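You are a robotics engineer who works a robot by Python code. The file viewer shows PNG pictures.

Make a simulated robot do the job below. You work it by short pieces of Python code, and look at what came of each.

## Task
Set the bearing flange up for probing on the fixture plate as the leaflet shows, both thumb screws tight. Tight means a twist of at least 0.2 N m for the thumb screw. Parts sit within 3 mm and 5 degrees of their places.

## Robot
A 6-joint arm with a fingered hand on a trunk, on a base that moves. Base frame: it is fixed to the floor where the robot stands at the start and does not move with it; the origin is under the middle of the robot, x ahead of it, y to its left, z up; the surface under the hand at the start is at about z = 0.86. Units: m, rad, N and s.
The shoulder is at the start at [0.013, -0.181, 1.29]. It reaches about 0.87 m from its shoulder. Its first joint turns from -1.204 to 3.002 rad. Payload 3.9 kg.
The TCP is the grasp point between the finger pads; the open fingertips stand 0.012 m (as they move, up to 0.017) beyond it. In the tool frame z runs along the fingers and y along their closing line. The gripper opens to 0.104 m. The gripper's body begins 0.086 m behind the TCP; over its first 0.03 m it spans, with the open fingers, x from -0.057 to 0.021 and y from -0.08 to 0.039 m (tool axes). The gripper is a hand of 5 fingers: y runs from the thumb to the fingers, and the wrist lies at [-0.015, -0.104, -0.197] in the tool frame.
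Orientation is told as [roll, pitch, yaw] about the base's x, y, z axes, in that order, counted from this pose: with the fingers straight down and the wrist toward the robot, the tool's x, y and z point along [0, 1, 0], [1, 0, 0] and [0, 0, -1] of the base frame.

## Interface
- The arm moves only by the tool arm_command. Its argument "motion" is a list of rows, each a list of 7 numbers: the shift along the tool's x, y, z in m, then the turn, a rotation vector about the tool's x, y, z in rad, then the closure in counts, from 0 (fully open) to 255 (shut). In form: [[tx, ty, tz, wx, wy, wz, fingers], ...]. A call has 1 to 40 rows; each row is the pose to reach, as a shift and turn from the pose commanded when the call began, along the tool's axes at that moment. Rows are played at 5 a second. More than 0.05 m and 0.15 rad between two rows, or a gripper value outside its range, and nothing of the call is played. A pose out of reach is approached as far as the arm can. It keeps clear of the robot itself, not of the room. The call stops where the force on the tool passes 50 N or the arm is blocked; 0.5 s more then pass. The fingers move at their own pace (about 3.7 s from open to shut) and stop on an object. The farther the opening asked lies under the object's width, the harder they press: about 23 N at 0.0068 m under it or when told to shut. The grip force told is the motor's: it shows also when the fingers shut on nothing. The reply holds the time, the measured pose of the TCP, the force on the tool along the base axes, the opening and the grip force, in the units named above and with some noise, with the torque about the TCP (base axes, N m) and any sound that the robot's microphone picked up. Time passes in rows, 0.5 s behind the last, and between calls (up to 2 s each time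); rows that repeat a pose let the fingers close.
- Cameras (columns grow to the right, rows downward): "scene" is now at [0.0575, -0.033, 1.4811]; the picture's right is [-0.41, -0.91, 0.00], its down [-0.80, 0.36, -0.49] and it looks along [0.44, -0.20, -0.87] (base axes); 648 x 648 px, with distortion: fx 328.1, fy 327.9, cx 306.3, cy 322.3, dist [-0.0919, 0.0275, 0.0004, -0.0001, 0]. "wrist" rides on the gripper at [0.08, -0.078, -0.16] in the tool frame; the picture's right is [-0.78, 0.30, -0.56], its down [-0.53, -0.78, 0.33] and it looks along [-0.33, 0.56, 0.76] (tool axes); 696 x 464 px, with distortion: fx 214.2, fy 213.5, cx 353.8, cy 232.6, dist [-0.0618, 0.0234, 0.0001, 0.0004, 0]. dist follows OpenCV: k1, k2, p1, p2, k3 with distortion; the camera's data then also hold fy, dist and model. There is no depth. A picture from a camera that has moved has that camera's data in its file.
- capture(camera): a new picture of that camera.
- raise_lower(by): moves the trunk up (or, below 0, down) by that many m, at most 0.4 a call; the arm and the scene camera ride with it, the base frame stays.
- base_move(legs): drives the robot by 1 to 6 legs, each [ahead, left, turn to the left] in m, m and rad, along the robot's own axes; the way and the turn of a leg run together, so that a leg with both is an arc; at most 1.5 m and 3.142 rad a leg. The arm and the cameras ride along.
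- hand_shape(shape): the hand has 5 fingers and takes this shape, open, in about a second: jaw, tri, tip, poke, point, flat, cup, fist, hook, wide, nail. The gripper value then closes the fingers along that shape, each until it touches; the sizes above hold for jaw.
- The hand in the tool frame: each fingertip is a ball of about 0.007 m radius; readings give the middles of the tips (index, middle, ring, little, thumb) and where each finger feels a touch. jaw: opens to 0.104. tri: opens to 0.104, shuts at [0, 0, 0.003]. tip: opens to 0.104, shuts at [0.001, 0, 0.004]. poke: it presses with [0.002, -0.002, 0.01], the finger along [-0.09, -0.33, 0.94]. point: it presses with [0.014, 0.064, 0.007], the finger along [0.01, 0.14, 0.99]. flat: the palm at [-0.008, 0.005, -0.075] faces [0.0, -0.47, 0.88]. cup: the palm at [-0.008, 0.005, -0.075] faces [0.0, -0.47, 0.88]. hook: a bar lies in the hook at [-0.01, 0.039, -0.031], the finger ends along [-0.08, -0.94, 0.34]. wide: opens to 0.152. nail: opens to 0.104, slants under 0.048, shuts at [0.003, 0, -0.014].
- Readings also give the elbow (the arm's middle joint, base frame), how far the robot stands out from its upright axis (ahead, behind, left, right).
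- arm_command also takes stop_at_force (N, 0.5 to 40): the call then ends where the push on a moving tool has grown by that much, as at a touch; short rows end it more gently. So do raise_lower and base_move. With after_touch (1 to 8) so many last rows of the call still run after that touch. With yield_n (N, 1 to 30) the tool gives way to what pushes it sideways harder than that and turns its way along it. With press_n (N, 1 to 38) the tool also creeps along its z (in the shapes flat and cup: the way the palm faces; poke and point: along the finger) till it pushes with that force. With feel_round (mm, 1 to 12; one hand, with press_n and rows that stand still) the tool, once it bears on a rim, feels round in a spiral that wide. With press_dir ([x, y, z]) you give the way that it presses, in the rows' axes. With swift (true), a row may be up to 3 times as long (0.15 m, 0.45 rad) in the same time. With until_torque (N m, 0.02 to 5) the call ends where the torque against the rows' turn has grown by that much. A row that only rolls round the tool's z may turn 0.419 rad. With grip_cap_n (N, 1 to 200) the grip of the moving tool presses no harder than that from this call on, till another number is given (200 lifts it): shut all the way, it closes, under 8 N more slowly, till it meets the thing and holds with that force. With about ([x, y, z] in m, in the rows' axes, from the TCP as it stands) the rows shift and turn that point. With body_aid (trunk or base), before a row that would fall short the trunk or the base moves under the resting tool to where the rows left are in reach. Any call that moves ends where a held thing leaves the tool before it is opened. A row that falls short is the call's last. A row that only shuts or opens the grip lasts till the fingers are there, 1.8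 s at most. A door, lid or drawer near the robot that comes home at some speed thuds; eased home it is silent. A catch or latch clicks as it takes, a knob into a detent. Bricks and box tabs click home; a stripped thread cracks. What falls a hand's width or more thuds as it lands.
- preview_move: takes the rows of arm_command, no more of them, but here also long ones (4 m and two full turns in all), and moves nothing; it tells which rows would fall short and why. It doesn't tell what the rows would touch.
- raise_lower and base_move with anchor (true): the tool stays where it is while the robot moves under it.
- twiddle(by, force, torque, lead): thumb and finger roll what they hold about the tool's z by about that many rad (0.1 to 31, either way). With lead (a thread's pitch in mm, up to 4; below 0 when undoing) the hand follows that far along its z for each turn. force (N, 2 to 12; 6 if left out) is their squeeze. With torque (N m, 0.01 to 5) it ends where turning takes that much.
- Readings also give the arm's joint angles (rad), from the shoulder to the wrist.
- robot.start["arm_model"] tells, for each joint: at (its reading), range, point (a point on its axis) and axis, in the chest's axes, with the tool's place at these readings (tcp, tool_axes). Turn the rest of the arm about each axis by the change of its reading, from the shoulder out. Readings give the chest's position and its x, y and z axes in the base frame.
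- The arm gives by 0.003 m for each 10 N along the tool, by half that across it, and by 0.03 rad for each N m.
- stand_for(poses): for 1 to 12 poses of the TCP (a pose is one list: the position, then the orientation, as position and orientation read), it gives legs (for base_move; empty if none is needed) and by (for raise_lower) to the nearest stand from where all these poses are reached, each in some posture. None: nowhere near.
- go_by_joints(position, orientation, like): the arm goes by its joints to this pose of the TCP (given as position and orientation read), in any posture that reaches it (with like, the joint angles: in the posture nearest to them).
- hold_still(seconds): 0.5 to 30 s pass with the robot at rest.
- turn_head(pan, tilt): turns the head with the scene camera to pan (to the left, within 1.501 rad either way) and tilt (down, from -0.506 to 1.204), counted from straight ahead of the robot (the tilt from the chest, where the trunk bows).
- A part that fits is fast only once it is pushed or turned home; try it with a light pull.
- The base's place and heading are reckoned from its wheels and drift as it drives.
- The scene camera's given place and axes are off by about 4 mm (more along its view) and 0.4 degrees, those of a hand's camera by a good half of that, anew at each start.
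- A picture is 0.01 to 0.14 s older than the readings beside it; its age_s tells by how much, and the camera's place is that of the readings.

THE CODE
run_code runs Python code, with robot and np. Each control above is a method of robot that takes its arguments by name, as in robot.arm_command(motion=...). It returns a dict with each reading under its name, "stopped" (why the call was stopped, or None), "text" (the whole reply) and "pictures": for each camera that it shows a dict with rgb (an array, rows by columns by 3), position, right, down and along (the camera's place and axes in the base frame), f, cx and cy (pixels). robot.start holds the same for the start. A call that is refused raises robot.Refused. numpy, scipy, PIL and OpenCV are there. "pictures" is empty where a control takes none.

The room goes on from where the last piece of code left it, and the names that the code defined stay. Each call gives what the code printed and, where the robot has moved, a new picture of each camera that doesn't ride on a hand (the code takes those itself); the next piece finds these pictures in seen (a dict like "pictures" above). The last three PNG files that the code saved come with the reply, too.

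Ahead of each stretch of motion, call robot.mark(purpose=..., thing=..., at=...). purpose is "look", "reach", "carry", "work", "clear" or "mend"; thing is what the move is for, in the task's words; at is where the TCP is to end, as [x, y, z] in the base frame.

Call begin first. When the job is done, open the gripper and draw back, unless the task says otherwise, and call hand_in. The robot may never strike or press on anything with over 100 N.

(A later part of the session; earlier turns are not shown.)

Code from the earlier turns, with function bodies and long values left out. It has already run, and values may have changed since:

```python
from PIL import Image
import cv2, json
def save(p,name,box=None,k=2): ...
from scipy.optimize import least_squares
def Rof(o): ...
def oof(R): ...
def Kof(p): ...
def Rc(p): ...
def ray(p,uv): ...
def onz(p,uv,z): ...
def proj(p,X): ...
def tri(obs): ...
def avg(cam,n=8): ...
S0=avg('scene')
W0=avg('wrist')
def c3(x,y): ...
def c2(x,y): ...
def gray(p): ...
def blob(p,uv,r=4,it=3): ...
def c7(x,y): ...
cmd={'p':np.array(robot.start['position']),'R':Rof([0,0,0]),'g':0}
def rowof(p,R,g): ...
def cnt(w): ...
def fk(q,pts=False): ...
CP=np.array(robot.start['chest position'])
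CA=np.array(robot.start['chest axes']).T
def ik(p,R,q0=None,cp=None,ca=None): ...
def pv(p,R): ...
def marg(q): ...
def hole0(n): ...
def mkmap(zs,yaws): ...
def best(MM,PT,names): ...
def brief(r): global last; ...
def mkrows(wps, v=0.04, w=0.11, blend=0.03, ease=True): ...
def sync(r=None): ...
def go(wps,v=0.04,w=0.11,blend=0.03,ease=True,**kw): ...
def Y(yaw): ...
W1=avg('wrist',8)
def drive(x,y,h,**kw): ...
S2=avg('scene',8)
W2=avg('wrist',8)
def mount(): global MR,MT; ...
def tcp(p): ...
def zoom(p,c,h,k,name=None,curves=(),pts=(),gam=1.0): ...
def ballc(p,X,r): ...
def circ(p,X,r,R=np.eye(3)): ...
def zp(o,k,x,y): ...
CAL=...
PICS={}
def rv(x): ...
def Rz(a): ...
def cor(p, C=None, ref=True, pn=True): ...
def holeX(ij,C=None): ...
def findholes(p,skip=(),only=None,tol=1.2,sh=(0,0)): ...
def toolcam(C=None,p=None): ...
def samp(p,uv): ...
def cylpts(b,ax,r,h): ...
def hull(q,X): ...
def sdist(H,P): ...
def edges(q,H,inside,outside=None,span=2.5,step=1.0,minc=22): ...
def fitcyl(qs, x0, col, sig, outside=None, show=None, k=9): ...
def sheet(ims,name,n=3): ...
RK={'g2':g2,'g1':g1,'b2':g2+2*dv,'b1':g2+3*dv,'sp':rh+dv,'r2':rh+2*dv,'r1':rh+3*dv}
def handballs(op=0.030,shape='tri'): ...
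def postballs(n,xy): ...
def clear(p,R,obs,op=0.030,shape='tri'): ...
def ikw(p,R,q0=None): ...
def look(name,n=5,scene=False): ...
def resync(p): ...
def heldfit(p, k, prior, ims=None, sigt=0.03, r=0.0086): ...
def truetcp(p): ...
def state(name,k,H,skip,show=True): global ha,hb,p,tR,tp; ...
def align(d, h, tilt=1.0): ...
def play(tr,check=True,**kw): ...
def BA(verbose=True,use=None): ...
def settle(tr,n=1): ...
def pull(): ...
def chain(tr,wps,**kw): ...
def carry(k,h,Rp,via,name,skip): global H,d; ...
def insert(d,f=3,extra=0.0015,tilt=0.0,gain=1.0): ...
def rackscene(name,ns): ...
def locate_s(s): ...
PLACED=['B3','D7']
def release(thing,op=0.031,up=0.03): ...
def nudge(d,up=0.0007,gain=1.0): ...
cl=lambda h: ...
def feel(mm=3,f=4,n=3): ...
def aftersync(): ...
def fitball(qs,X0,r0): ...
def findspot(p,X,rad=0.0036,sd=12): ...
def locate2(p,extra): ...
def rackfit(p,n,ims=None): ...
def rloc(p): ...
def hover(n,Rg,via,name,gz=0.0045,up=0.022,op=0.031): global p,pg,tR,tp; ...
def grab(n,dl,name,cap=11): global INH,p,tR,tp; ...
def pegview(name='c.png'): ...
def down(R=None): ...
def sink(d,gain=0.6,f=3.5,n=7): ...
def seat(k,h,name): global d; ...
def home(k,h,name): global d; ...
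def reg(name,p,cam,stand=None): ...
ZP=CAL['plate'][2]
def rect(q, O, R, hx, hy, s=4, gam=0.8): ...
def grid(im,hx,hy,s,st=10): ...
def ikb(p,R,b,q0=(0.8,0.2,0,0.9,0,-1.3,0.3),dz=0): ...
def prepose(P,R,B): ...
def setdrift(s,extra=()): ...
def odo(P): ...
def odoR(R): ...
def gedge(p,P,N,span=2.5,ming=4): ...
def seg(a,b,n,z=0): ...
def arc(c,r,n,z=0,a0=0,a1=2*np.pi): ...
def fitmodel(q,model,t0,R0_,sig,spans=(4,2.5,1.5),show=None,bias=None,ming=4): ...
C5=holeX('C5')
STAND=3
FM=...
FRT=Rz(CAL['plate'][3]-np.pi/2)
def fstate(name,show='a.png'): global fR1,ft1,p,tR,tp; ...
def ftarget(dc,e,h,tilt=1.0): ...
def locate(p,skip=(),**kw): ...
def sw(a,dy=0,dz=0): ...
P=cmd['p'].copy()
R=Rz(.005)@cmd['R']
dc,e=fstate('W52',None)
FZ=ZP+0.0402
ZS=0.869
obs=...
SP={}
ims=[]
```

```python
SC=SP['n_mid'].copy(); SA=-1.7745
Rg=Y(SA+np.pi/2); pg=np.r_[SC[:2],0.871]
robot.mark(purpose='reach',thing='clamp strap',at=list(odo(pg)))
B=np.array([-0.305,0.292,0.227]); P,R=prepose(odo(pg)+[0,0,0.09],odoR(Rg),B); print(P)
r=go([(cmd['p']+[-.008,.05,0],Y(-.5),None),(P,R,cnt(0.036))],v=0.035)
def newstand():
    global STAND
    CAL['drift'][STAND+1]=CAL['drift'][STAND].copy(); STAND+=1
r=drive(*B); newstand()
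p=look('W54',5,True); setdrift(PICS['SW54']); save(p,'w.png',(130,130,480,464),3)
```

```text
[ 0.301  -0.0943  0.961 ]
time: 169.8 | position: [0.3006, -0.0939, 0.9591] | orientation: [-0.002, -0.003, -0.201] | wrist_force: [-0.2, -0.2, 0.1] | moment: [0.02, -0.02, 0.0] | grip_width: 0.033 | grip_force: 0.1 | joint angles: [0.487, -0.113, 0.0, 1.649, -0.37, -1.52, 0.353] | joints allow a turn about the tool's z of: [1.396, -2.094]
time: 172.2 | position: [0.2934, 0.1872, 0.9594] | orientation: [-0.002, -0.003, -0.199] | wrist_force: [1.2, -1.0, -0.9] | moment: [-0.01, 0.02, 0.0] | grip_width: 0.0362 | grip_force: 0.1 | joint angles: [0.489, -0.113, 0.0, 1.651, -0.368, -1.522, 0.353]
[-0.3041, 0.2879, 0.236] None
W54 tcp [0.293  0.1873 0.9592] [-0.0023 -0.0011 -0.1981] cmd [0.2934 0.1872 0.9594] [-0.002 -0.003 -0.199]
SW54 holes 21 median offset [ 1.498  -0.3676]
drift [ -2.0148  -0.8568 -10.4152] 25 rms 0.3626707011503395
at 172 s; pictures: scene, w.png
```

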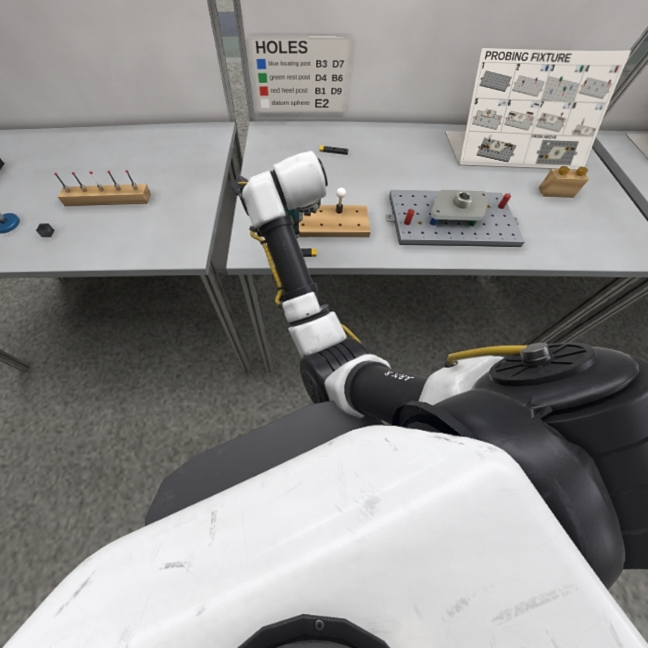

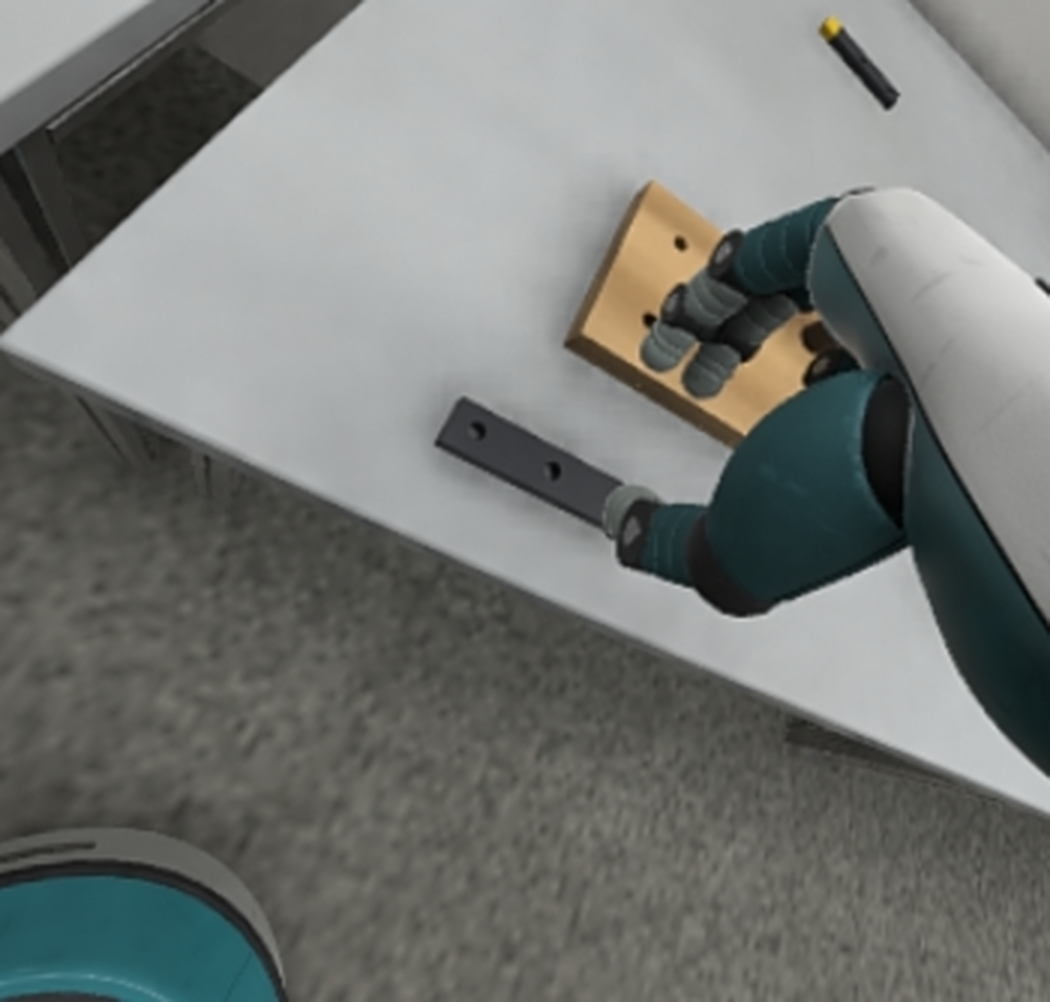

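```python
FLH=['B4','B5','C3','C4','C5','C6','C7','D5','D6']; PLACED+=FLH
SW_,ST_=9.0,9.0
def SM(x1=20,x0=-43,yb=-1): return [seg((x1,-yb*SW_),(x0,-yb*SW_),16),seg((x0,yb*SW_),(x1,yb*SW_),16,-ST_),seg((-45,7),(-45,-7),6,-ST_),arc((-35,0),3.7,14),arc((0,0),4,14)]
q=cor(p); st,sR=fitmodel(q,SM(),np.r_[SC[:2],ZS],Rz(SA),[.005,.005,.0005,.002,.002,.05],spans=(5,3,1.5)); print(st,SC)
SC=st; SA=np.arctan2(sR[1,0],sR[0,0]); Rg=Y(SA+np.pi/2); pg=np.r_[SC[:2],0.871]; Ro=odoR(Rg); po=odo(pg)
r=play(mkrows([(po+[0,0,.05],Ro,None),(po+[0,0,.024],None,None)],v=.025)+[(po+[0,0,.019],Ro,cmd['g']),(po+[0,0,.016],Ro,cmd['g'])])
p=look('W55',5); q=cor(p); tp,tR=truetcp(p)
st,sR=fitmodel(q,SM(),st,sR,[.005,.005,.0005,.002,.002,.05],spans=(5,3,1.5),show='a.png'); print(st,tR.T@(st-tp)*1000,tR.T@sR[:,0])
```

```text
fit dx [-3.  -2.2  7.6 -0.3  0.1 -4.7] res [(16, 0.34), (16, 0.49), (6, -0.08), (11, -0.69), (12, -0.33)]
[0.295  0.1848 0.8766] [0.2966 0.1814 0.8699]
time: 173.9 | position: [0.2907, 0.1831, 0.8874] | orientation: [-0.002, -0.001, -0.199] | wrist_force: [0.1, -0.1, -0.7] | moment: [0.0, 0.02, -0.02] | grip_width: 0.0362 | grip_force: 0.0 | joint angles: [0.394, -0.098, 0.0, 1.538, -0.361, -1.326, 0.417] | joints allow a turn about the tool's z of: [1.745, -2.269]
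W55 tcp [0.2923 0.1841 0.8863] [-0.0014  0.0011 -0.1984] cmd [0.2924 0.1853 0.887 ] [ 0.     0.    -0.198]
fit dx [-1.1 -1.6  3.2 -0.1  0.  13. ] res [(16, 0.19), (16, 0.19), (6, -0.13), (14, -0.59), (11, -0.44)]
[0.2936 0.1862 0.8799] [ 2.2246 -1.7979  6.4618] [-0.9999  0.0133  0.0016]
at 174 s; pictures: scene, a.png
```

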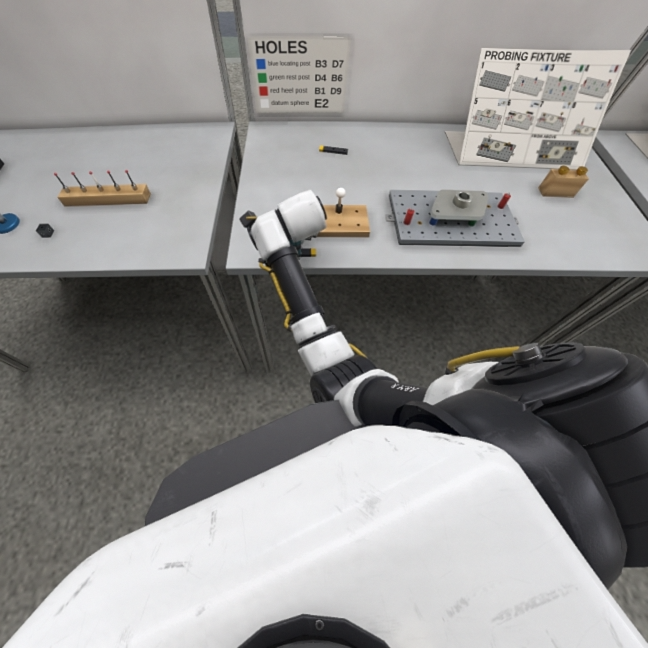

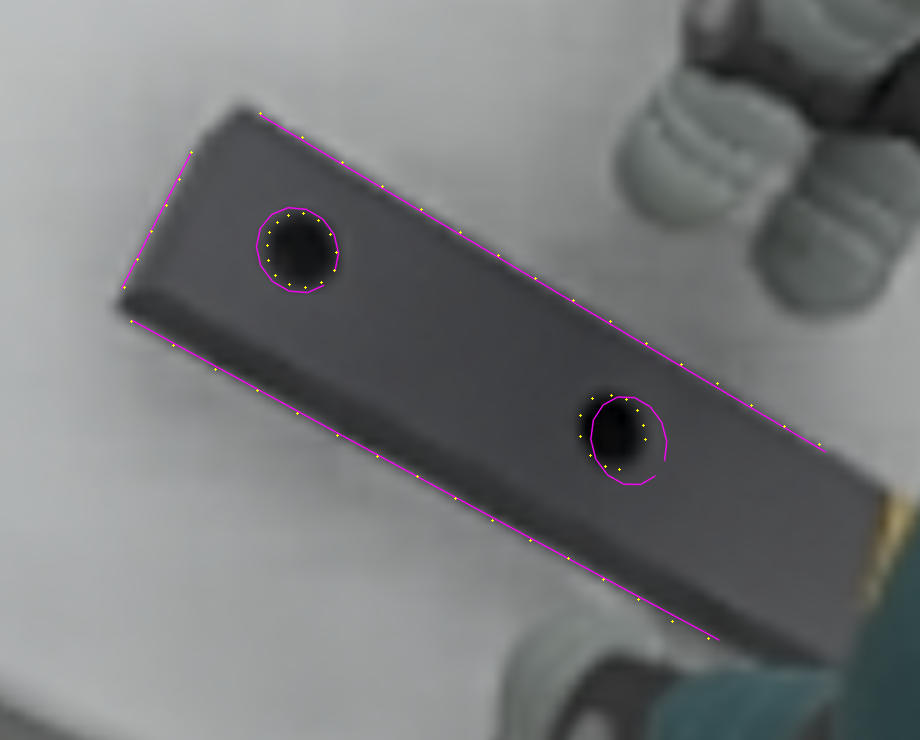

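```python
def fitmodel(q,model,t0,R0_,sig,spans=(4,2.5,1.5),show=None,ming=4,x0=None,gam=.75):
    X=np.vstack([m[0] for m in model]); T_=np.vstack([m[1] for m in model]); gi=np.concatenate([[i]*len(m[0]) for i,m in enumerate(model)])
    x=np.zeros(6) if x0 is None else np.array(x0,float); sig=np.array(sig,float); pose=lambda x:(t0+R0_@x[:3],R0_@rv(x[3:]))
    for sp in spans:
        t,R=pose(x); P=proj(q,X@R.T+t); D=proj(q,(X+1e-4*T_)@R.T+t)-P; N=np.c_[-D[:,1],D[:,0]]; N/=np.linalg.norm(N,axis=1)[:,None]
        o=gedge(q,P,N,sp,ming); ok=~np.isnan(o); E=P+N*o[:,None]
        def raw(x):
            t,R=pose(x); return ((E-proj(q,X@R.T+t))*N).sum(1)[ok]
        def f(x):
            e=raw(x)/0.4; return np.r_[e/(1+e*e)**(.25 if sp>2 else .35),x/sig]
        x=least_squares(f,x,x_scale=sig).x
    res=raw(x); t,R=pose(x)
    print('fit dx',(x*1000).round(1),'res',[(int((gi[ok]==i).sum()),float(np.median(res[gi[ok]==i]).round(2))) if (gi[ok]==i).any() else None for i in range(len(model))])
    if show:
        P=proj(q,X@R.T+t); c=(P.min(0)+P.max(0))/2; h=np.ceil((P.max(0)-P.min(0))/2+14); k=min(9,int(1200/2/h.max()))
        im=zoom(q,c,h,k,None,[P[gi==i] for i in range(len(model))],gam=gam)
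        for a in E[ok]: cv2.circle(im,(int((a[0]-int(c[0]-h[0])+.5)*k),int((a[1]-int(c[1]-h[1])+.5)*k)),1,(255,255,0),-1)
        Image.fromarray(im).save(show)
    return t,R
SC=SP['n_mid'].copy(); SA=-1.7745
sheet([grid(rect(cor(PICS[n]),np.r_[SC[:2],z],Rz(SA),55,18,7,gam=.5),55,18,7) for n in('W2','W54','W55','W14') for z in(.869,.860)],'a.png',2)
```

```text
at 174 s; pictures: a.png
```

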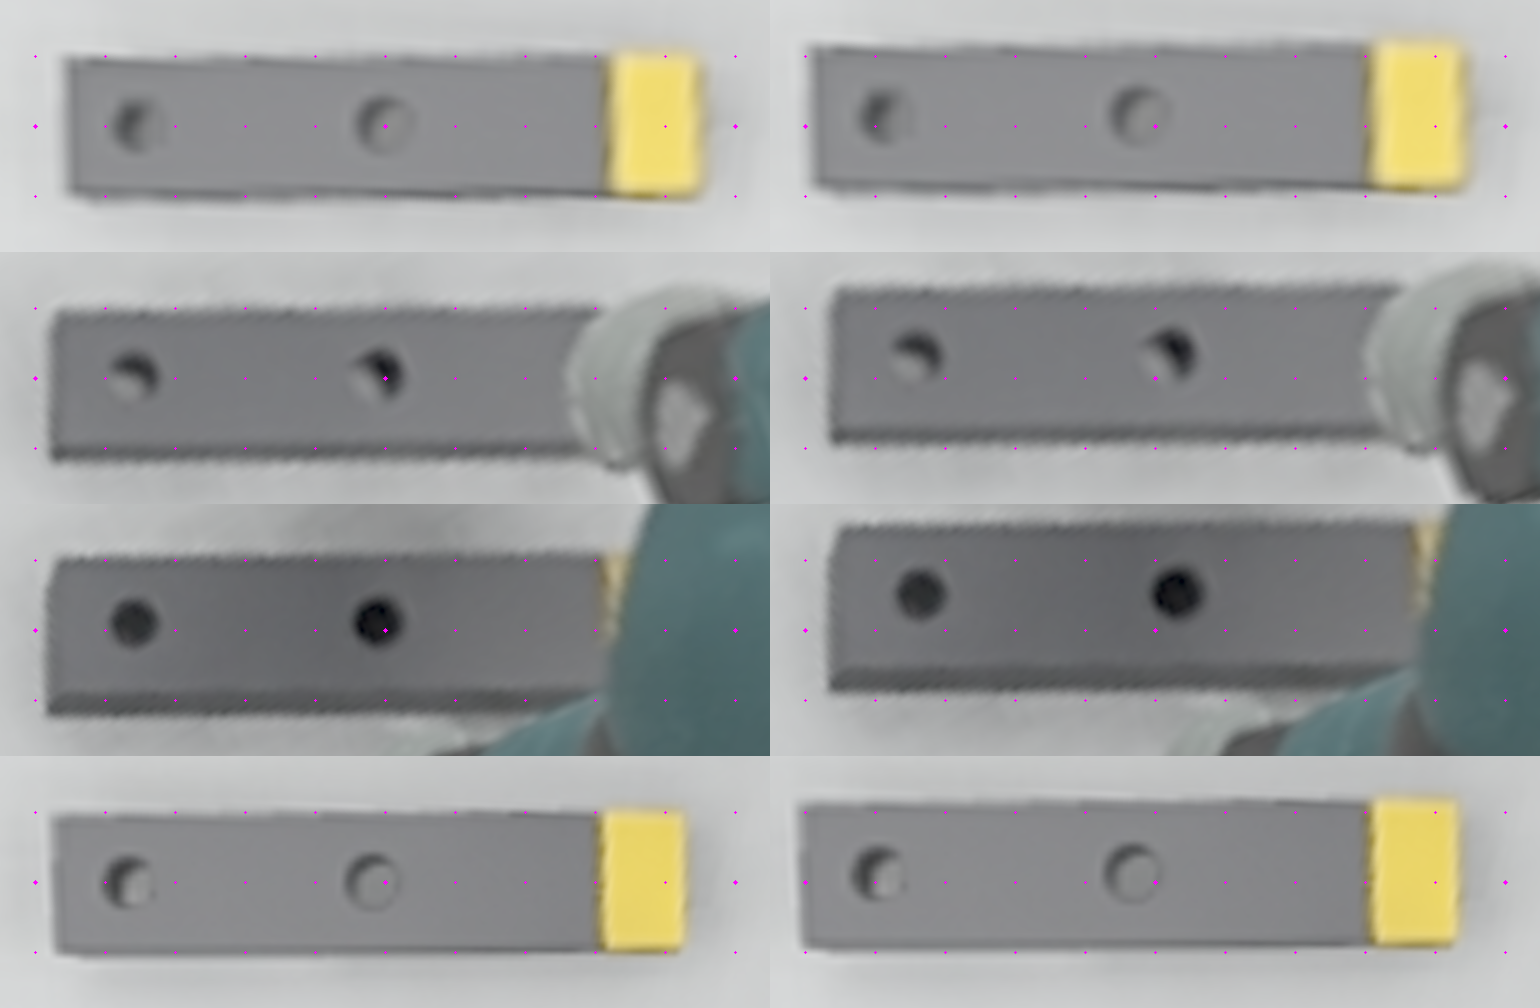

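```python
SW_,ST_=9.6,8.0; ZS=0.868
def SM(x1=20,x0=-43,yb=-1,xb=None): return [seg((x1,-yb*SW_),(x0,-yb*SW_),16),seg((x0,yb*SW_),(x1 if xb is None else xb,yb*SW_),16,-ST_),seg((-45.3,7),(-45.3,-7),6,-ST_),arc((-35,0),3.5,14),arc((0,0),3.8,14)]
st,sR=fitmodel(q,SM(),np.r_[SC[:2],ZS],Rz(SA),[.005,.005,.0005,.002,.002,.05],spans=(5,3,1.5)); print(st,tR.T@(st-tp)*1000,tR.T@sR[:,0])
dl=(st-tp)*[.8,.8,0]; p0=cmd['p']+dl
r=play([(p0-[0,0,z],Ro,cnt(.033)) for z in np.r_[.004,.008,.011,np.arange(.0125,.0226,.0015)]],stop_at_force=3); print(r['fingertips'])
p=look('W56',4); q=cor(p); tp,tR=truetcp(p)
st,sR=fitmodel(q,SM(x1=5,xb=-10),np.r_[SC[:2],ZS],Rz(SA),[.005,.005,.0005,.002,.002,.05],spans=(4,3,1.5),show='a.png'); print(st,tR.T@(st-tp)*1000,tR.T@sR[:,0])
```

```text
fit dx [-0.8  1.5  0.4 -0.   0.2  7.2] res [(16, 0.13), (16, 0.93), (6, 0.96), (14, -0.09), (14, -0.21)]
[0.2981 0.1819 0.8684] [-1.0401  3.5264 17.9596] [-0.9999  0.0123  0.0016]
time: 176.1 | position: [0.2952, 0.1835, 0.872] | orientation: [-0.002, -0.001, -0.199] | wrist_force: [0.3, -0.7, 0.2] | moment: [-0.02, -0.02, 0.03] | grip_width: 0.0331 | grip_force: 0.2 | joint angles: [0.391, -0.089, 0.0, 1.491, -0.358, -1.281, 0.435] | joints allow a turn about the tool's z of: [1.745, -2.269] | stopped in row 9: the force on the tool changed by as much as was asked; the commanded pose now lies on the row's line, as far along as the tool got
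[[0.0091, 0.0234, 0.0037], [-0.0091, 0.0227, 0.0041], [-0.0251, -0.0065, -0.0558], [-0.037, -0.008, -0.0616], [-0.0001, -0.0251, 0.0025]]
W56 tcp [0.2955 0.1833 0.8713] [-0.0012  0.0006 -0.1995] cmd [0.295  0.1839 0.872 ] [ 0.     0.    -0.198]
fit dx [-1.   0.5  0.7 -0.   0.2 27.4] res [(16, 0.52), (16, 0.39), (6, 0.61), (10, 0.03), (14, -0.19)]
[0.2972 0.1822 0.8687] [-0.6772 -0.7732  2.567 ] [-0.9994  0.0336  0.0014]
at 176 s; pictures: scene, a.png
```

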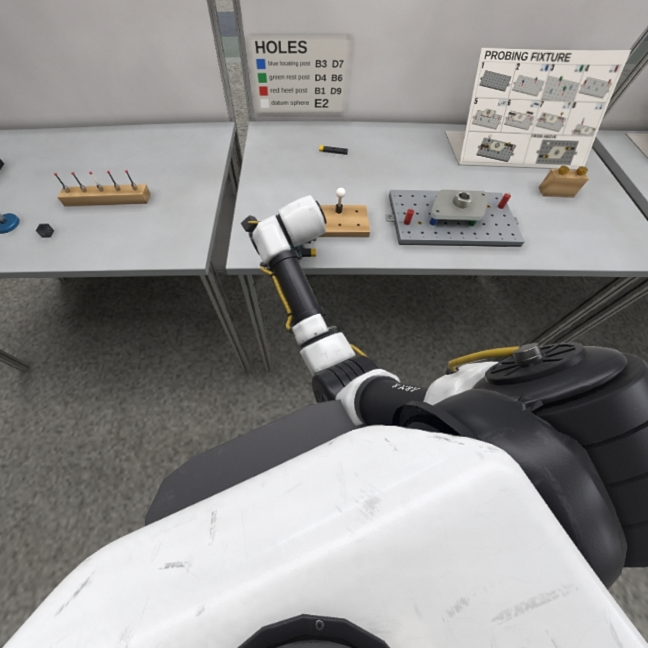

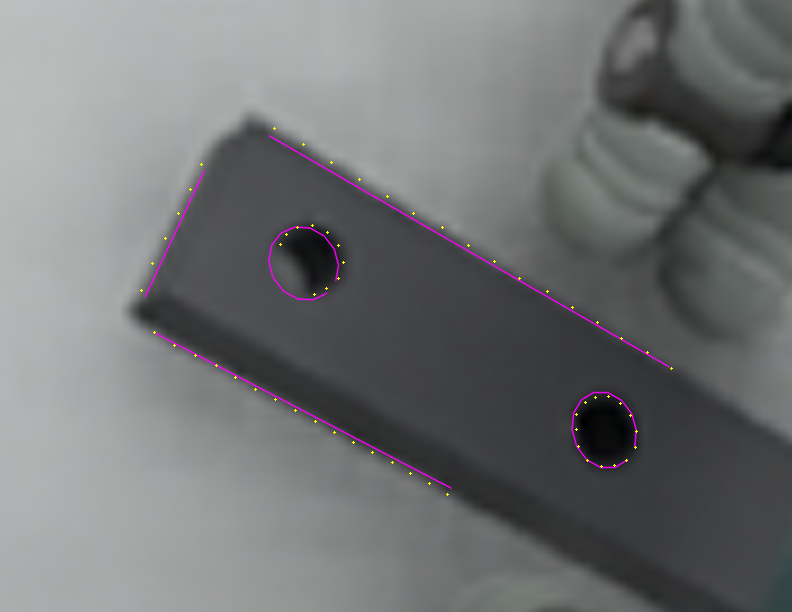

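```python
ST_=10.0; ZS=0.8698
tg=cmd['p']+[0,0,-0.0004]
r=play([(tg,Ro,255)]*2,grip_cap_n=11); print(r['fingertips'])
p=look('W57',4); q=cor(p); tp,tR=truetcp(p)
st,sR=fitmodel(q,SM(x1=-14,xb=-22),np.r_[st[:2],ZS],Rz(SA),[.005,.005,.001,.002,.002,.05],spans=(4,3,1.5),show='a.png'); sh,shR=tR.T@(st-tp),tR.T@sR; print(sh*1000,shR[:,0])
if 0.012<r['grip_width']<0.022:
    robot.mark(purpose='carry',thing='clamp strap',at=list(odo(holeX('B2')+[0,0,.052])))
    r=play([(tg+[0,0,z],Ro,255) for z in(.003,.009,.02,.04,.065,.085,.095)]); print(r['fingertips'])
    p=look('W58',4); sh,shR=fitmodel(toolcam(p=p),SM(x1=-14,xb=-22),sh,shR,[.002,.002,.0007,.05,.05,.05],show='b.png'); print(sh*1000,shR[:,0],shR[:,2])
```

```text
time: 177.8 | position: [0.2944, 0.1833, 0.8727] | orientation: [0.0, -0.003, -0.199] | wrist_force: [0.7, 0.0, 1.6] | moment: [0.04, 0.0, -0.03] | grip_width: 0.0149 | grip_force: 10.8 | touch: [[0.0088, 0.0095, 0.0038], [-0.0097, 0.0088, 0.0034], -, -, [0.0016, -0.0122, 0.004]] | joint angles: [0.387, -0.089, 0.0, 1.496, -0.358, -1.279, 0.435] | joints allow a turn about the tool's z of: [1.745, -2.269]
[[0.0089, 0.0142, 0.0041], [-0.0096, 0.0134, 0.0044], [-0.0235, -0.0073, -0.0615], [-0.0359, -0.0066, -0.0674], [0.0002, -0.0159, 0.003]]
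W57 tcp [0.2944 0.1839 0.8709] [-0.001   0.0011 -0.1999] cmd [0.295  0.1839 0.8716] [ 0.     0.    -0.198]
fit dx [-1.2 -2.1 -0.1 -0.   0.2 -1.9] res [(16, 0.06), (16, 0.03), (6, 0.06), (12, -0.28), (14, -0.41)]
[ 0.1443 -1.6242  1.1582] [-1.      0.0047  0.0012]
time: 179.6 | position: [0.2949, 0.1835, 0.9659] | orientation: [0.0, -0.003, -0.199] | wrist_force: [-0.3, -0.1, -0.4] | moment: [0.0, -0.03, -0.02] | grip_width: 0.0147 | grip_force: 10.7 | touch: [[0.0086, 0.009, 0.0034], [-0.0085, 0.0088, 0.0041], -, -, [-0.0004, -0.0105, 0.003]] | joint angles: [0.501, -0.105, 0.0, 1.658, -0.36, -1.539, 0.347] | joints allow a turn about the tool's z of: [1.396, -2.094]
[[0.0089, 0.0142, 0.0041], [-0.0096, 0.0134, 0.0044], [-0.025, -0.0051, -0.0648], [-0.0371, -0.0056, -0.0701], [0.0002, -0.0159, 0.003]]
W58 tcp [0.2942 0.1842 0.9667] [-0.0012 -0.0005 -0.1989] cmd [0.295  0.1839 0.9666] [ 0.     0.    -0.198]
fit dx [ -0.    0.2   0.1 -14.6  18.6  23.4] res [(16, 0.91), (16, 0.06), (6, -0.04), (14, -0.54), (14, -0.56)]
[ 0.1619 -1.4251  1.0675] [-0.9994  0.028   0.0199] [-0.0195  0.0138 -0.9997]
at 180 s; pictures: scene, a.png, b.png
```

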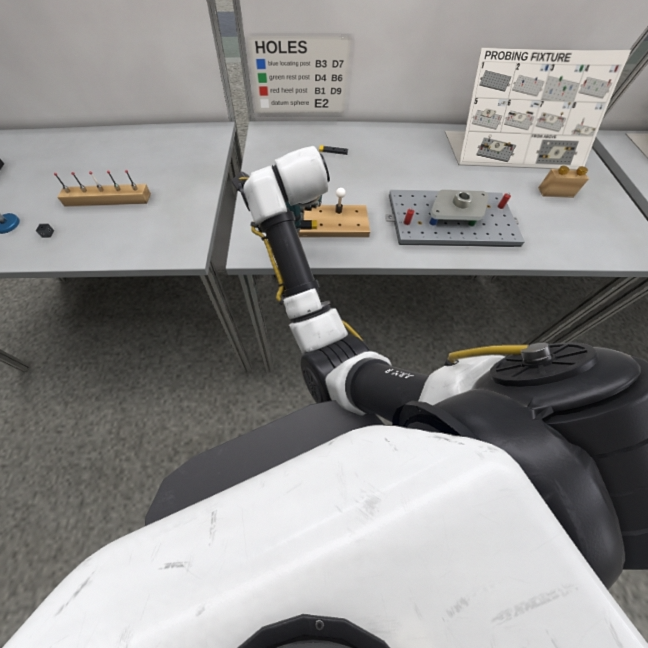

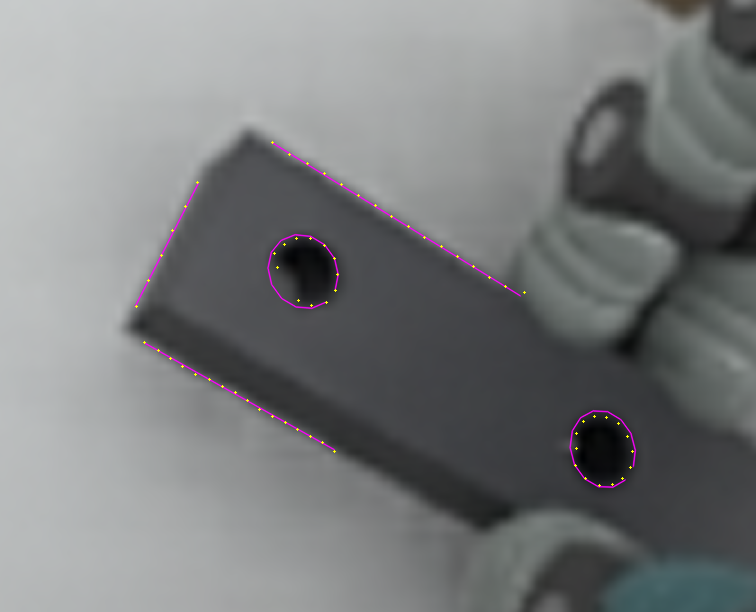

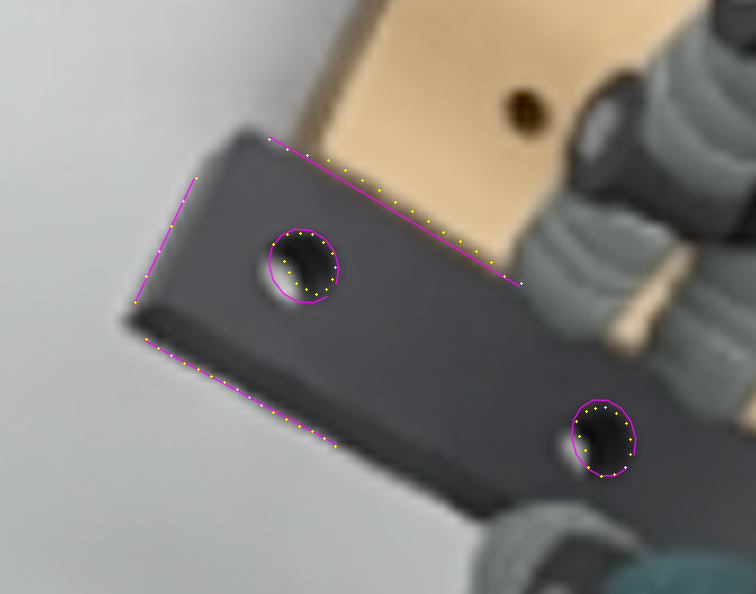

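```python
def SMh(): return [seg((-16,SW_),(-43,SW_),16),seg((-43,-SW_),(-12,-SW_),16,-ST_),seg((-45.3,7),(-45.3,-7),8,-ST_),arc((-35,0),3.3,8,0,-.4,2.2),arc((0,0),3.45,8,0,-.6,2.0)]
SZ=FZ+0.010
def sstate(name,model,heel,mid,show='a.png',sig=[.002,.002,.0005,.02,.03,.05]):
    global p,tp,tR,sh,shR
    if name:
        p=look(name,5); tp,tR=locate(p,skip=PLACED); sh,shR=fitmodel(toolcam(p=p),model,sh,shR,sig,show=show)
    c=tp+tR@sh; R=tR@shR; dd=holeX(mid)-holeX(heel); e=cv2.Rodrigues(R@Rz(-np.arctan2(dd[1],dd[0])))[0].ravel()
    dh=c+R@[-.035,0,-.010]-[*holeX(heel)[:2],FZ]; dm=c+R@[0,0,-.010]-[*holeX(mid)[:2],FZ]
    print('in hand',sh*1000,'TCP err',(odo(tp)-cmd['p'])*1000,'\nheel',dh*1000,'mid',dm*1000,'rot',e*1000); return dh,e
def starget(dh,e,h,tilt=1.0):
    D=rv(-e*[tilt,tilt,1]); arm=tR@(sh+shR@[-.035,0,-.010])
    return cmd['p']+odoR(np.eye(3))@(arm-D@arm-dh)+[0,0,h],D@cmd['R']
tp,tR=truetcp(p); dh,e=sstate(None,None,'B1','B2'); P,R=starget(dh,e,0.012,0.3)
r=play(mkrows([(P+[0,0.01,.03],R,None),(P+[0,0,.009],None,None)],v=.035)+[(P+[0,0,z],R,255) for z in(.005,.002,0)])
dh,e=sstate('W59',SMh(),'B1','B2')
x,ne=fitcyl([cor(PICS[n]) for n in('W41','W47','W53')],[*holeX('B1'),.0088,.04,0,0],'r',[.002,.002,.0002,.0005,.0002,.02,.02]); print('B1 top offset',(x[:2]+x[5:]*.044-holeX('B1')[:2])*1000,ne)
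```

```text
in hand [ 0.1619 -1.4251  1.0675] TCP err [-0.7312  0.2975  0.1382] 
heel [-27.3162 333.0991  37.5024] mid [-26.5394 332.9536  36.8505] rot [20.7221  8.9289 22.6997]
time: 183.2 | position: [0.324, -0.1509, 0.9406] | orientation: [-0.008, -0.001, -0.221] | wrist_force: [-1.0, -0.6, 0.2] | moment: [0.01, 0.01, 0.0] | grip_width: 0.0157 | grip_force: 10.9 | touch: [[0.0084, 0.0089, 0.0042], [-0.0094, 0.0097, 0.0038], -, -, [-0.0003, -0.0109, 0.0033]] | joint angles: [0.375, 0.777, 0.0, 1.389, 0.522, -1.187, 0.337] | joints allow a turn about the tool's z of: [1.745, -1.047]
W59 tcp [ 0.3241 -0.1494  0.94  ] [-0.0082 -0.0014 -0.2206] cmd [ 0.3249 -0.1487  0.9413] [-0.0055 -0.0039 -0.2207]
W59 holes 14 median offset [-0.0887 -0.8727]
pn [-0.6608 -0.975  -0.5734  1.1568 -0.6944 -1.9514] err 0.05 0.16
fit dx [  0.   -0.6   0.3   2.2  18.2 -27.6] res [(16, 0.06), (13, 0.04), (6, 0.18), (8, 0.05), (8, 0.06)]
in hand [ 0.1219 -2.0604  0.7248] TCP err [-1.5918 -1.5172 -1.9708] 
heel [-0.493  -1.7492 10.859 ] mid [-1.4762 -1.5143  9.784 ] rot [ 32.1524   3.0987 -28.7298]
B1 top offset [-0.3085 -0.4464] [74, 59, 79]
at 183 s; pictures: scene, a.png
```

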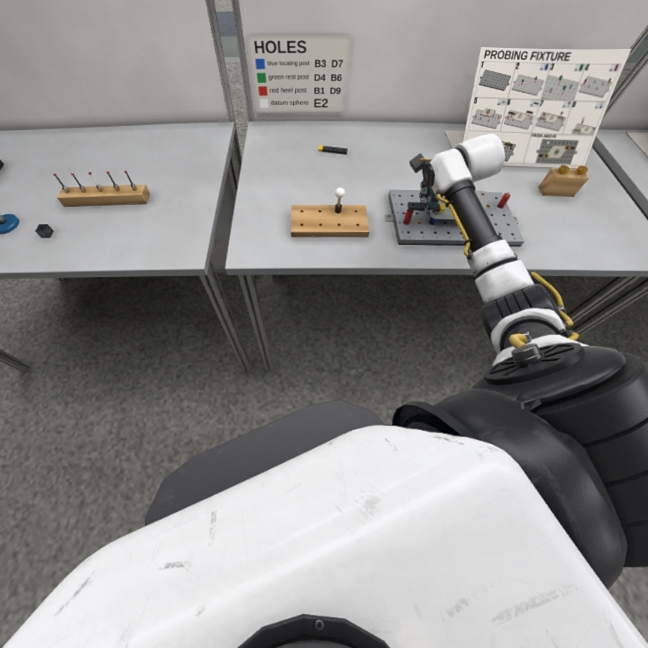

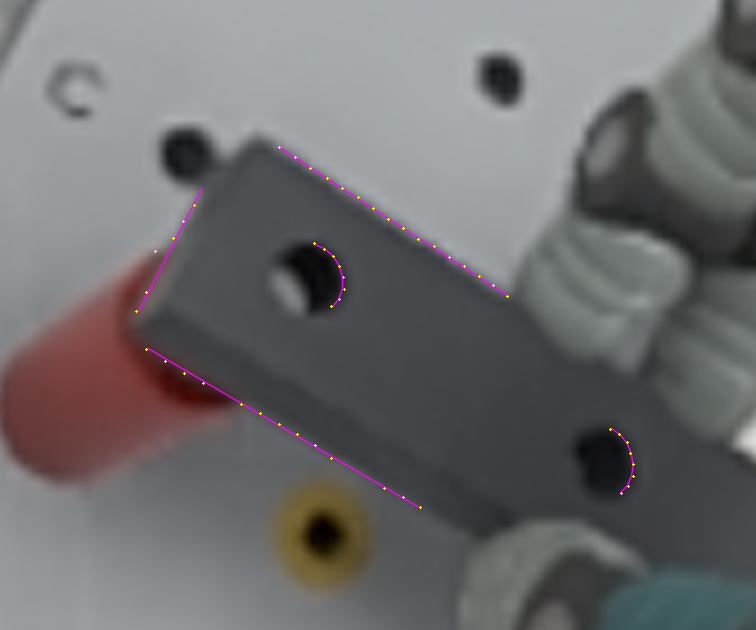

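```python
sh0=np.array([.00014,-.0016,.0012]); shR0=np.array([[-1,0,0],[0,1,0],[0,0,-1.]])
def sstate(name,model,heel,mid,show='a.png',sig=[.002,.002,.0005,.02,.015,.05]):
    global p,tp,tR,sh,shR
    if name: p=look(name,5); tp,tR=locate(p,skip=PLACED)
    if model: sh,shR=fitmodel(toolcam(p=p),model,sh0,shR0,sig,show=show)
    c=tp+tR@sh; R=tR@shR; dd=holeX(mid)-holeX(heel); e=cv2.Rodrigues(R@Rz(-np.arctan2(dd[1],dd[0])))[0].ravel()
    dh=c+R@[-.035,0,-.010]-[*holeX(heel)[:2],FZ]; dm=c+R@[0,0,-.010]-[*holeX(mid)[:2],FZ]
    print('in hand',sh*1000,'TCP err',(odo(tp)-cmd['p'])*1000,'\nheel',dh*1000,'mid',dm*1000,'rot',e*1000); return dh,e
dh,e=sstate(None,SMh(),'B1','B2',None); pin=np.array([-.0003,-.0004,0])
P,R=starget(dh-pin,e,0.0095,0.4); r=play([(P,R,255)]*2)
dh,e=sstate('W60',SMh(),'B1','B2')
if np.hypot(*(dh-pin)[:2])<0.0009:
    P,R=starget((dh-pin)*[.6,.6,1],e*.7,dh[2],0)
    r=play([(P-[0,0,z],R,255) for z in np.linspace(.0015,dh[2]+.001,7)],stop_at_force=3); print(r['fingertips'])
    dh,e=sstate('W61',SMh(),'B1','B2',sig=[.002,.002,.0005,.03,.06,.05])
```

```text
fit dx [  0.1  -0.5   0.4  -2.1  16.5 -11.1] res [(16, 0.1), (14, 0.13), (6, 0.23), (8, 0.13), (8, 0.03)]
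in hand [ 0.0315 -2.1064  0.7809] TCP err [-1.5918 -1.5172 -1.9708] 
heel [-0.125  -2.1345 10.0567] mid [-1.495  -1.8209  9.7237] rot [  9.3339  -1.8645 -40.1557]
time: 184.1 | position: [0.3259, -0.1487, 0.9407] | orientation: [-0.005, 0.0, -0.179] | wrist_force: [-0.7, -0.6, -0.7] | moment: [0.07, 0.0, -0.02] | grip_width: 0.0157 | grip_force: 11.3 | touch: [[0.0077, 0.0086, 0.0043], [-0.0088, 0.0084, 0.0041], -, -, [0.0, -0.0113, 0.0023]] | joint angles: [0.382, 0.784, 0.0, 1.382, 0.559, -1.182, 0.284] | joints allow a turn about the tool's z of: [1.745, -1.047]
W60 tcp [ 0.3251 -0.1481  0.9385] [-0.0056  0.0013 -0.1785] cmd [ 0.3261 -0.1472  0.9409] [-0.0093 -0.0039 -0.1805]
W60 holes 14 median offset [-1.3341 -0.6761]
pn [-0.5992 -0.6015  1.7492 -0.5976 -0.6195 -0.5642] err 0.06 0.12
fit dx [ 0.1 -0.4  0.3 -2.  12.6 -5.8] res [(16, 0.05), (16, 0.05), (6, 0.2), (8, 0.11), (8, 0.02)]
in hand [ 0.0631 -1.995   0.8783] TCP err [-1.5611 -1.6391 -0.4865] 
heel [-0.475  -0.4438 10.9201] mid [-0.1804 -0.5029 10.6923] rot [6.8846 1.2043 8.5922]
time: 186.1 | position: [0.3262, -0.1489, 0.9326] | orientation: [-0.004, 0.0, -0.185] | wrist_force: [-0.8, -0.1, 1.2] | moment: [-0.01, 0.01, 0.01] | grip_width: 0.0141 | grip_force: 11.0 | touch: [[0.0085, 0.0083, 0.0036], [-0.0093, 0.0092, 0.0043], -, -, [-0.0002, -0.0124, 0.0031]] | joint angles: [0.389, 0.764, 0.0, 1.354, 0.541, -1.164, 0.279] | joints allow a turn about the tool's z of: [1.571, -1.047] | stopped in row 7: the force on the tool changed by as much as was asked; the commanded pose now lies on the row's line, as far along as the tool got
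[[0.0083, 0.0128, 0.0039], [-0.0088, 0.0129, 0.0042], [-0.0244, -0.0037, -0.0657], [-0.0375, -0.0055, -0.0713], [0.0003, -0.0174, 0.003]]
W61 tcp [ 0.3281 -0.1474  0.9311] [-0.0064  0.002  -0.1853] cmd [ 0.326  -0.1471  0.9326] [-0.0093 -0.0039 -0.1866]
W61 holes 12 median offset [-0.9033 -1.9146]
pn [-1.8114 -1.5157  0.4133  0.9839 -0.9935 -1.4404] err 0.06 0.1
fit dx [ 0.5 -0.8  0.3  3.7 27.8 24.5] res [(16, 0.03), (13, 0.02), (8, 0.13), (8, -0.02), (8, 0.07)]
in hand [-0.3788 -2.3793  0.9409] TCP err [ 0.2431 -1.7453 -1.1563] 
heel [ 0.0563 -0.5692  2.4771] mid [ 1.1352 -0.7659  1.6883] rot [21.6394 -6.8529 31.3073]
at 186 s; pictures: scene, a.png
```

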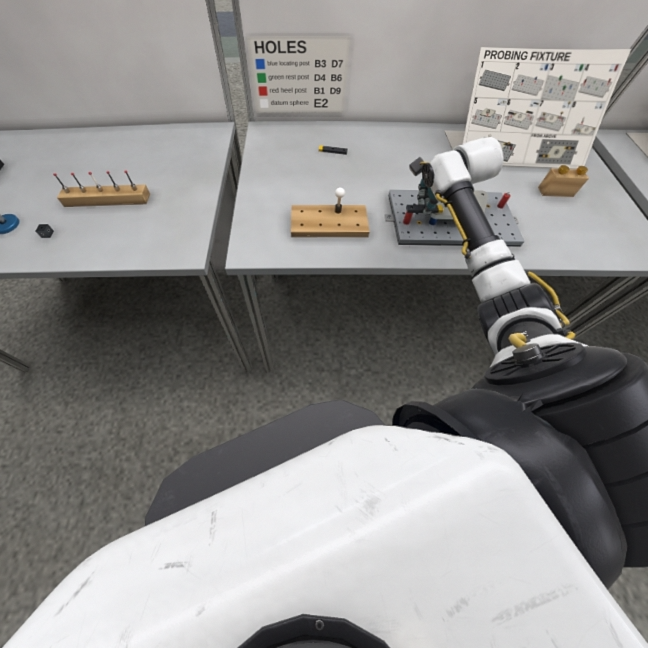

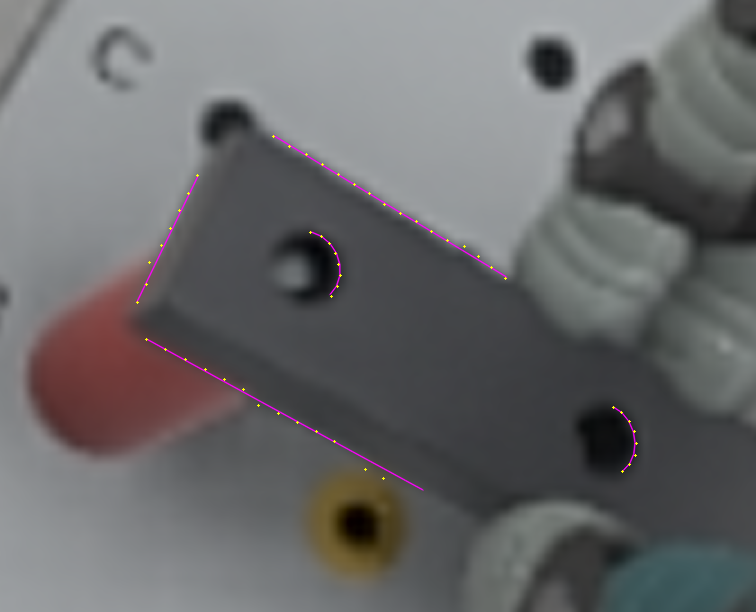

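```python
P=cmd['p']+[-.0008,.0003,0]; R=Rz(-.008)@cmd['R']
r=play([(P-[0,0,z],R,255) for z in(.0012,.0026)]); print(r['fingertips'])
dh,e=sstate('W62',SMh(),'B1','B2',sig=[.002,.002,.0005,.03,.06,.05])
```

```text
time: 186.8 | position: [0.3253, -0.1476, 0.9316] | orientation: [-0.006, -0.01, -0.193] | wrist_force: [0.9, -0.7, 4.2] | moment: [-0.01, 0.01, 0.03] | grip_width: 0.0148 | grip_force: 10.8 | touch: [[0.0077, 0.0092, 0.0024], [-0.0077, 0.0085, 0.0038], -, -, [0.0004, -0.0107, 0.0033]] | joint angles: [0.372, 0.766, 0.0, 1.368, 0.531, -1.152, 0.3] | joints allow a turn about the tool's z of: [1.571, -1.047]
[[0.0083, 0.0128, 0.0039], [-0.0081, 0.0138, 0.0037], [-0.0244, -0.0037, -0.0657], [-0.0375, -0.0055, -0.0713], [0.0004, -0.0167, 0.0037]]
W62 tcp [ 0.3254 -0.1485  0.9321] [-0.0076 -0.0082 -0.1942] cmd [ 0.3252 -0.1468  0.93  ] [-0.0093 -0.0039 -0.1946]
W62 holes 13 median offset [ 1.0002 -0.1327]
pn [-0.4715  0.0608 -1.2848  1.1337 -1.5794 -0.4262] err 0.05 0.09
fit dx [ 0.4 -0.3  0.4  2.6 18.8 17.2] res [(16, 0.08), (15, 0.03), (7, 0.11), (5, -0.06), (8, 0.08)]
in hand [-0.2187 -1.8984  0.8228] TCP err [-0.1191 -1.4285  0.7669] 
heel [ 0.0112 -0.0714  1.5401] mid [ 0.5705 -0.1798  1.107 ] rot [  9.7593 -14.3932  16.1997]
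at 187 s; pictures: scene, a.png
```

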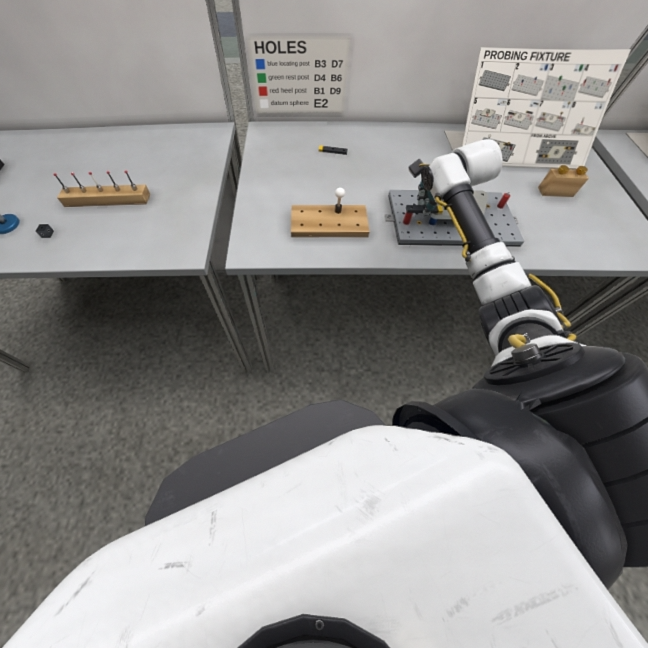

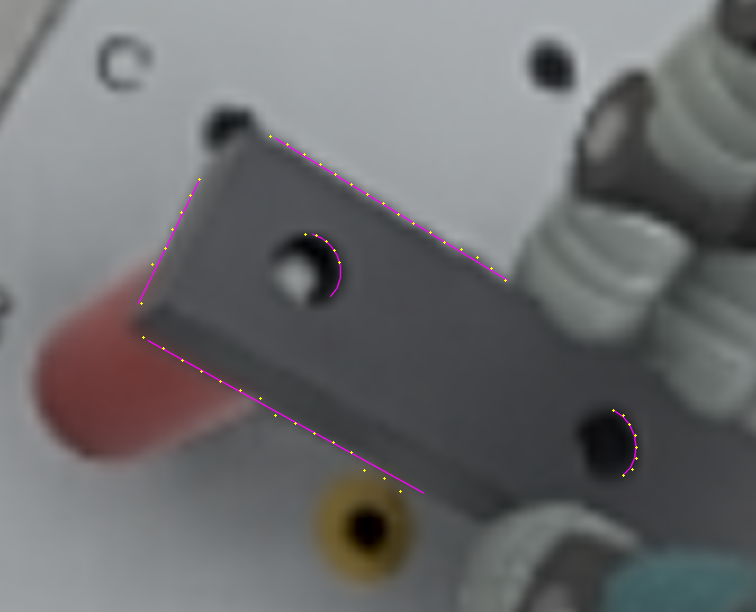

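```python
robot.mark(purpose='clear',thing='clamp strap',at=list(cmd['p']+[0,0,.045]))
P=cmd['p']+[-.0004,0,.0009]; R=cmd['R']; g=cnt(.036)
r=play([(P,R,255),(P,R,g)]+[(P+[0,0,z],R,g) for z in(.005,.018,.035,.045)])
p=look('W63',5,True); tp,tR=locate(p,skip=PLACED)
def scheck(p,heel,mid,model,show='a.png',sz=.002):
    dd=holeX(mid)-holeX(heel); R0_=Rz(np.arctan2(dd[1],dd[0])); t0=np.r_[holeX(mid)[:2],SZ]
    t,R=fitmodel(cor(p),model,t0,R0_,[.003,.003,sz,.01,.01,.05],show=show); print('mid',(t-t0)*1000,'heel',(t+R@[-.035,0,0]-[*holeX(heel)[:2],SZ])*1000); return t,R
scheck(p,'B1','B2',SMh()); zoom(p,(330,290),(90,70),6,'b.png',gam=.7)
print('legs',onz(cor(PICS['SW63']),[(247,375),(268,377)],0),'sphere',RK['sp'])
for b in[(0.02,0.15,0.236),(0.02,0.2,0.236),(0.0,0.2,0.236),(0.0,0.15,0.3),(-0.01,0.2,0.35),(0.0,0.1,0.4)]:
    qq,m=ikb([.697,-.014,.871],Y(-.388),b); J=(fk(qq,True)@CA.T+CP)@Rz(b[2]).T+[b[0],b[1],0]
    pts=np.vstack([np.linspace(J[i],J[i+1],15) for i in(1,2,3)]); print(b,round(m,2),'edge %.3f'%(-(np.array(b[:2])-[.295,.357])@[.9775,-.211]),'to sphere %.3f'%np.linalg.norm(pts-[*RK['sp'],.943],axis=1).min(),J[3])
```

```text
time: 189.1 | position: [0.3234, -0.1475, 0.9767] | orientation: [-0.005, -0.001, -0.195] | wrist_force: [0.7, -1.4, 0.8] | moment: [-0.01, -0.01, -0.01] | grip_width: 0.0359 | grip_force: 0.1 | joint angles: [0.4, 0.826, 0.0, 1.454, 0.578, -1.264, 0.332] | joints allow a turn about the tool's z of: [1.745, -1.047]
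W63 tcp [ 0.3225 -0.1484  0.9761] [-0.0075  0.0002 -0.1934] cmd [ 0.3248 -0.1468  0.9759] [-0.0093 -0.0039 -0.1946]
W63 holes 16 median offset [0.52   0.1416]
pn [ 0.2261  0.1582  0.1186  2.0853 -0.1757 -1.1177] err 0.05 0.11
fit dx [-2.3 -0.2  1.2 -0.9  3.   1. ] res [(15, 0.12), (16, 0.11), (2, -0.49), (8, 0.06), (4, -1.04)]
mid [0.2407 2.2519 1.2187] heel [0.206  2.2591 1.324 ]
b.png origin 240 220 k 6
legs [[0.3446 0.435  0.    ]
 [0.314  0.3381 0.    ]] sphere [0.4038 0.0496]
(0.02, 0.15, 0.236) 0.26 edge 0.225 to sphere 0.082 [0.3857 0.0264 1.0191]
(0.02, 0.2, 0.236) 0.27 edge 0.236 to sphere 0.079 [0.3867 0.0358 1.0184]
(0.0, 0.2, 0.236) 0.21 edge 0.255 to sphere 0.089 [0.3848 0.0391 1.0297]
(0.0, 0.15, 0.3) 0.24 edge 0.245 to sphere 0.087 [0.3845 0.021  1.0231]
(-0.01, 0.2, 0.35) 0.25 edge 0.265 to sphere 0.087 [0.3845 0.0258 1.0242]
(0.0, 0.1, 0.4) 0.27 edge 0.234 to sphere 0.090 [ 0.3863 -0.0008  1.0158]
at 189 s; pictures: scene, a.png, b.png
```

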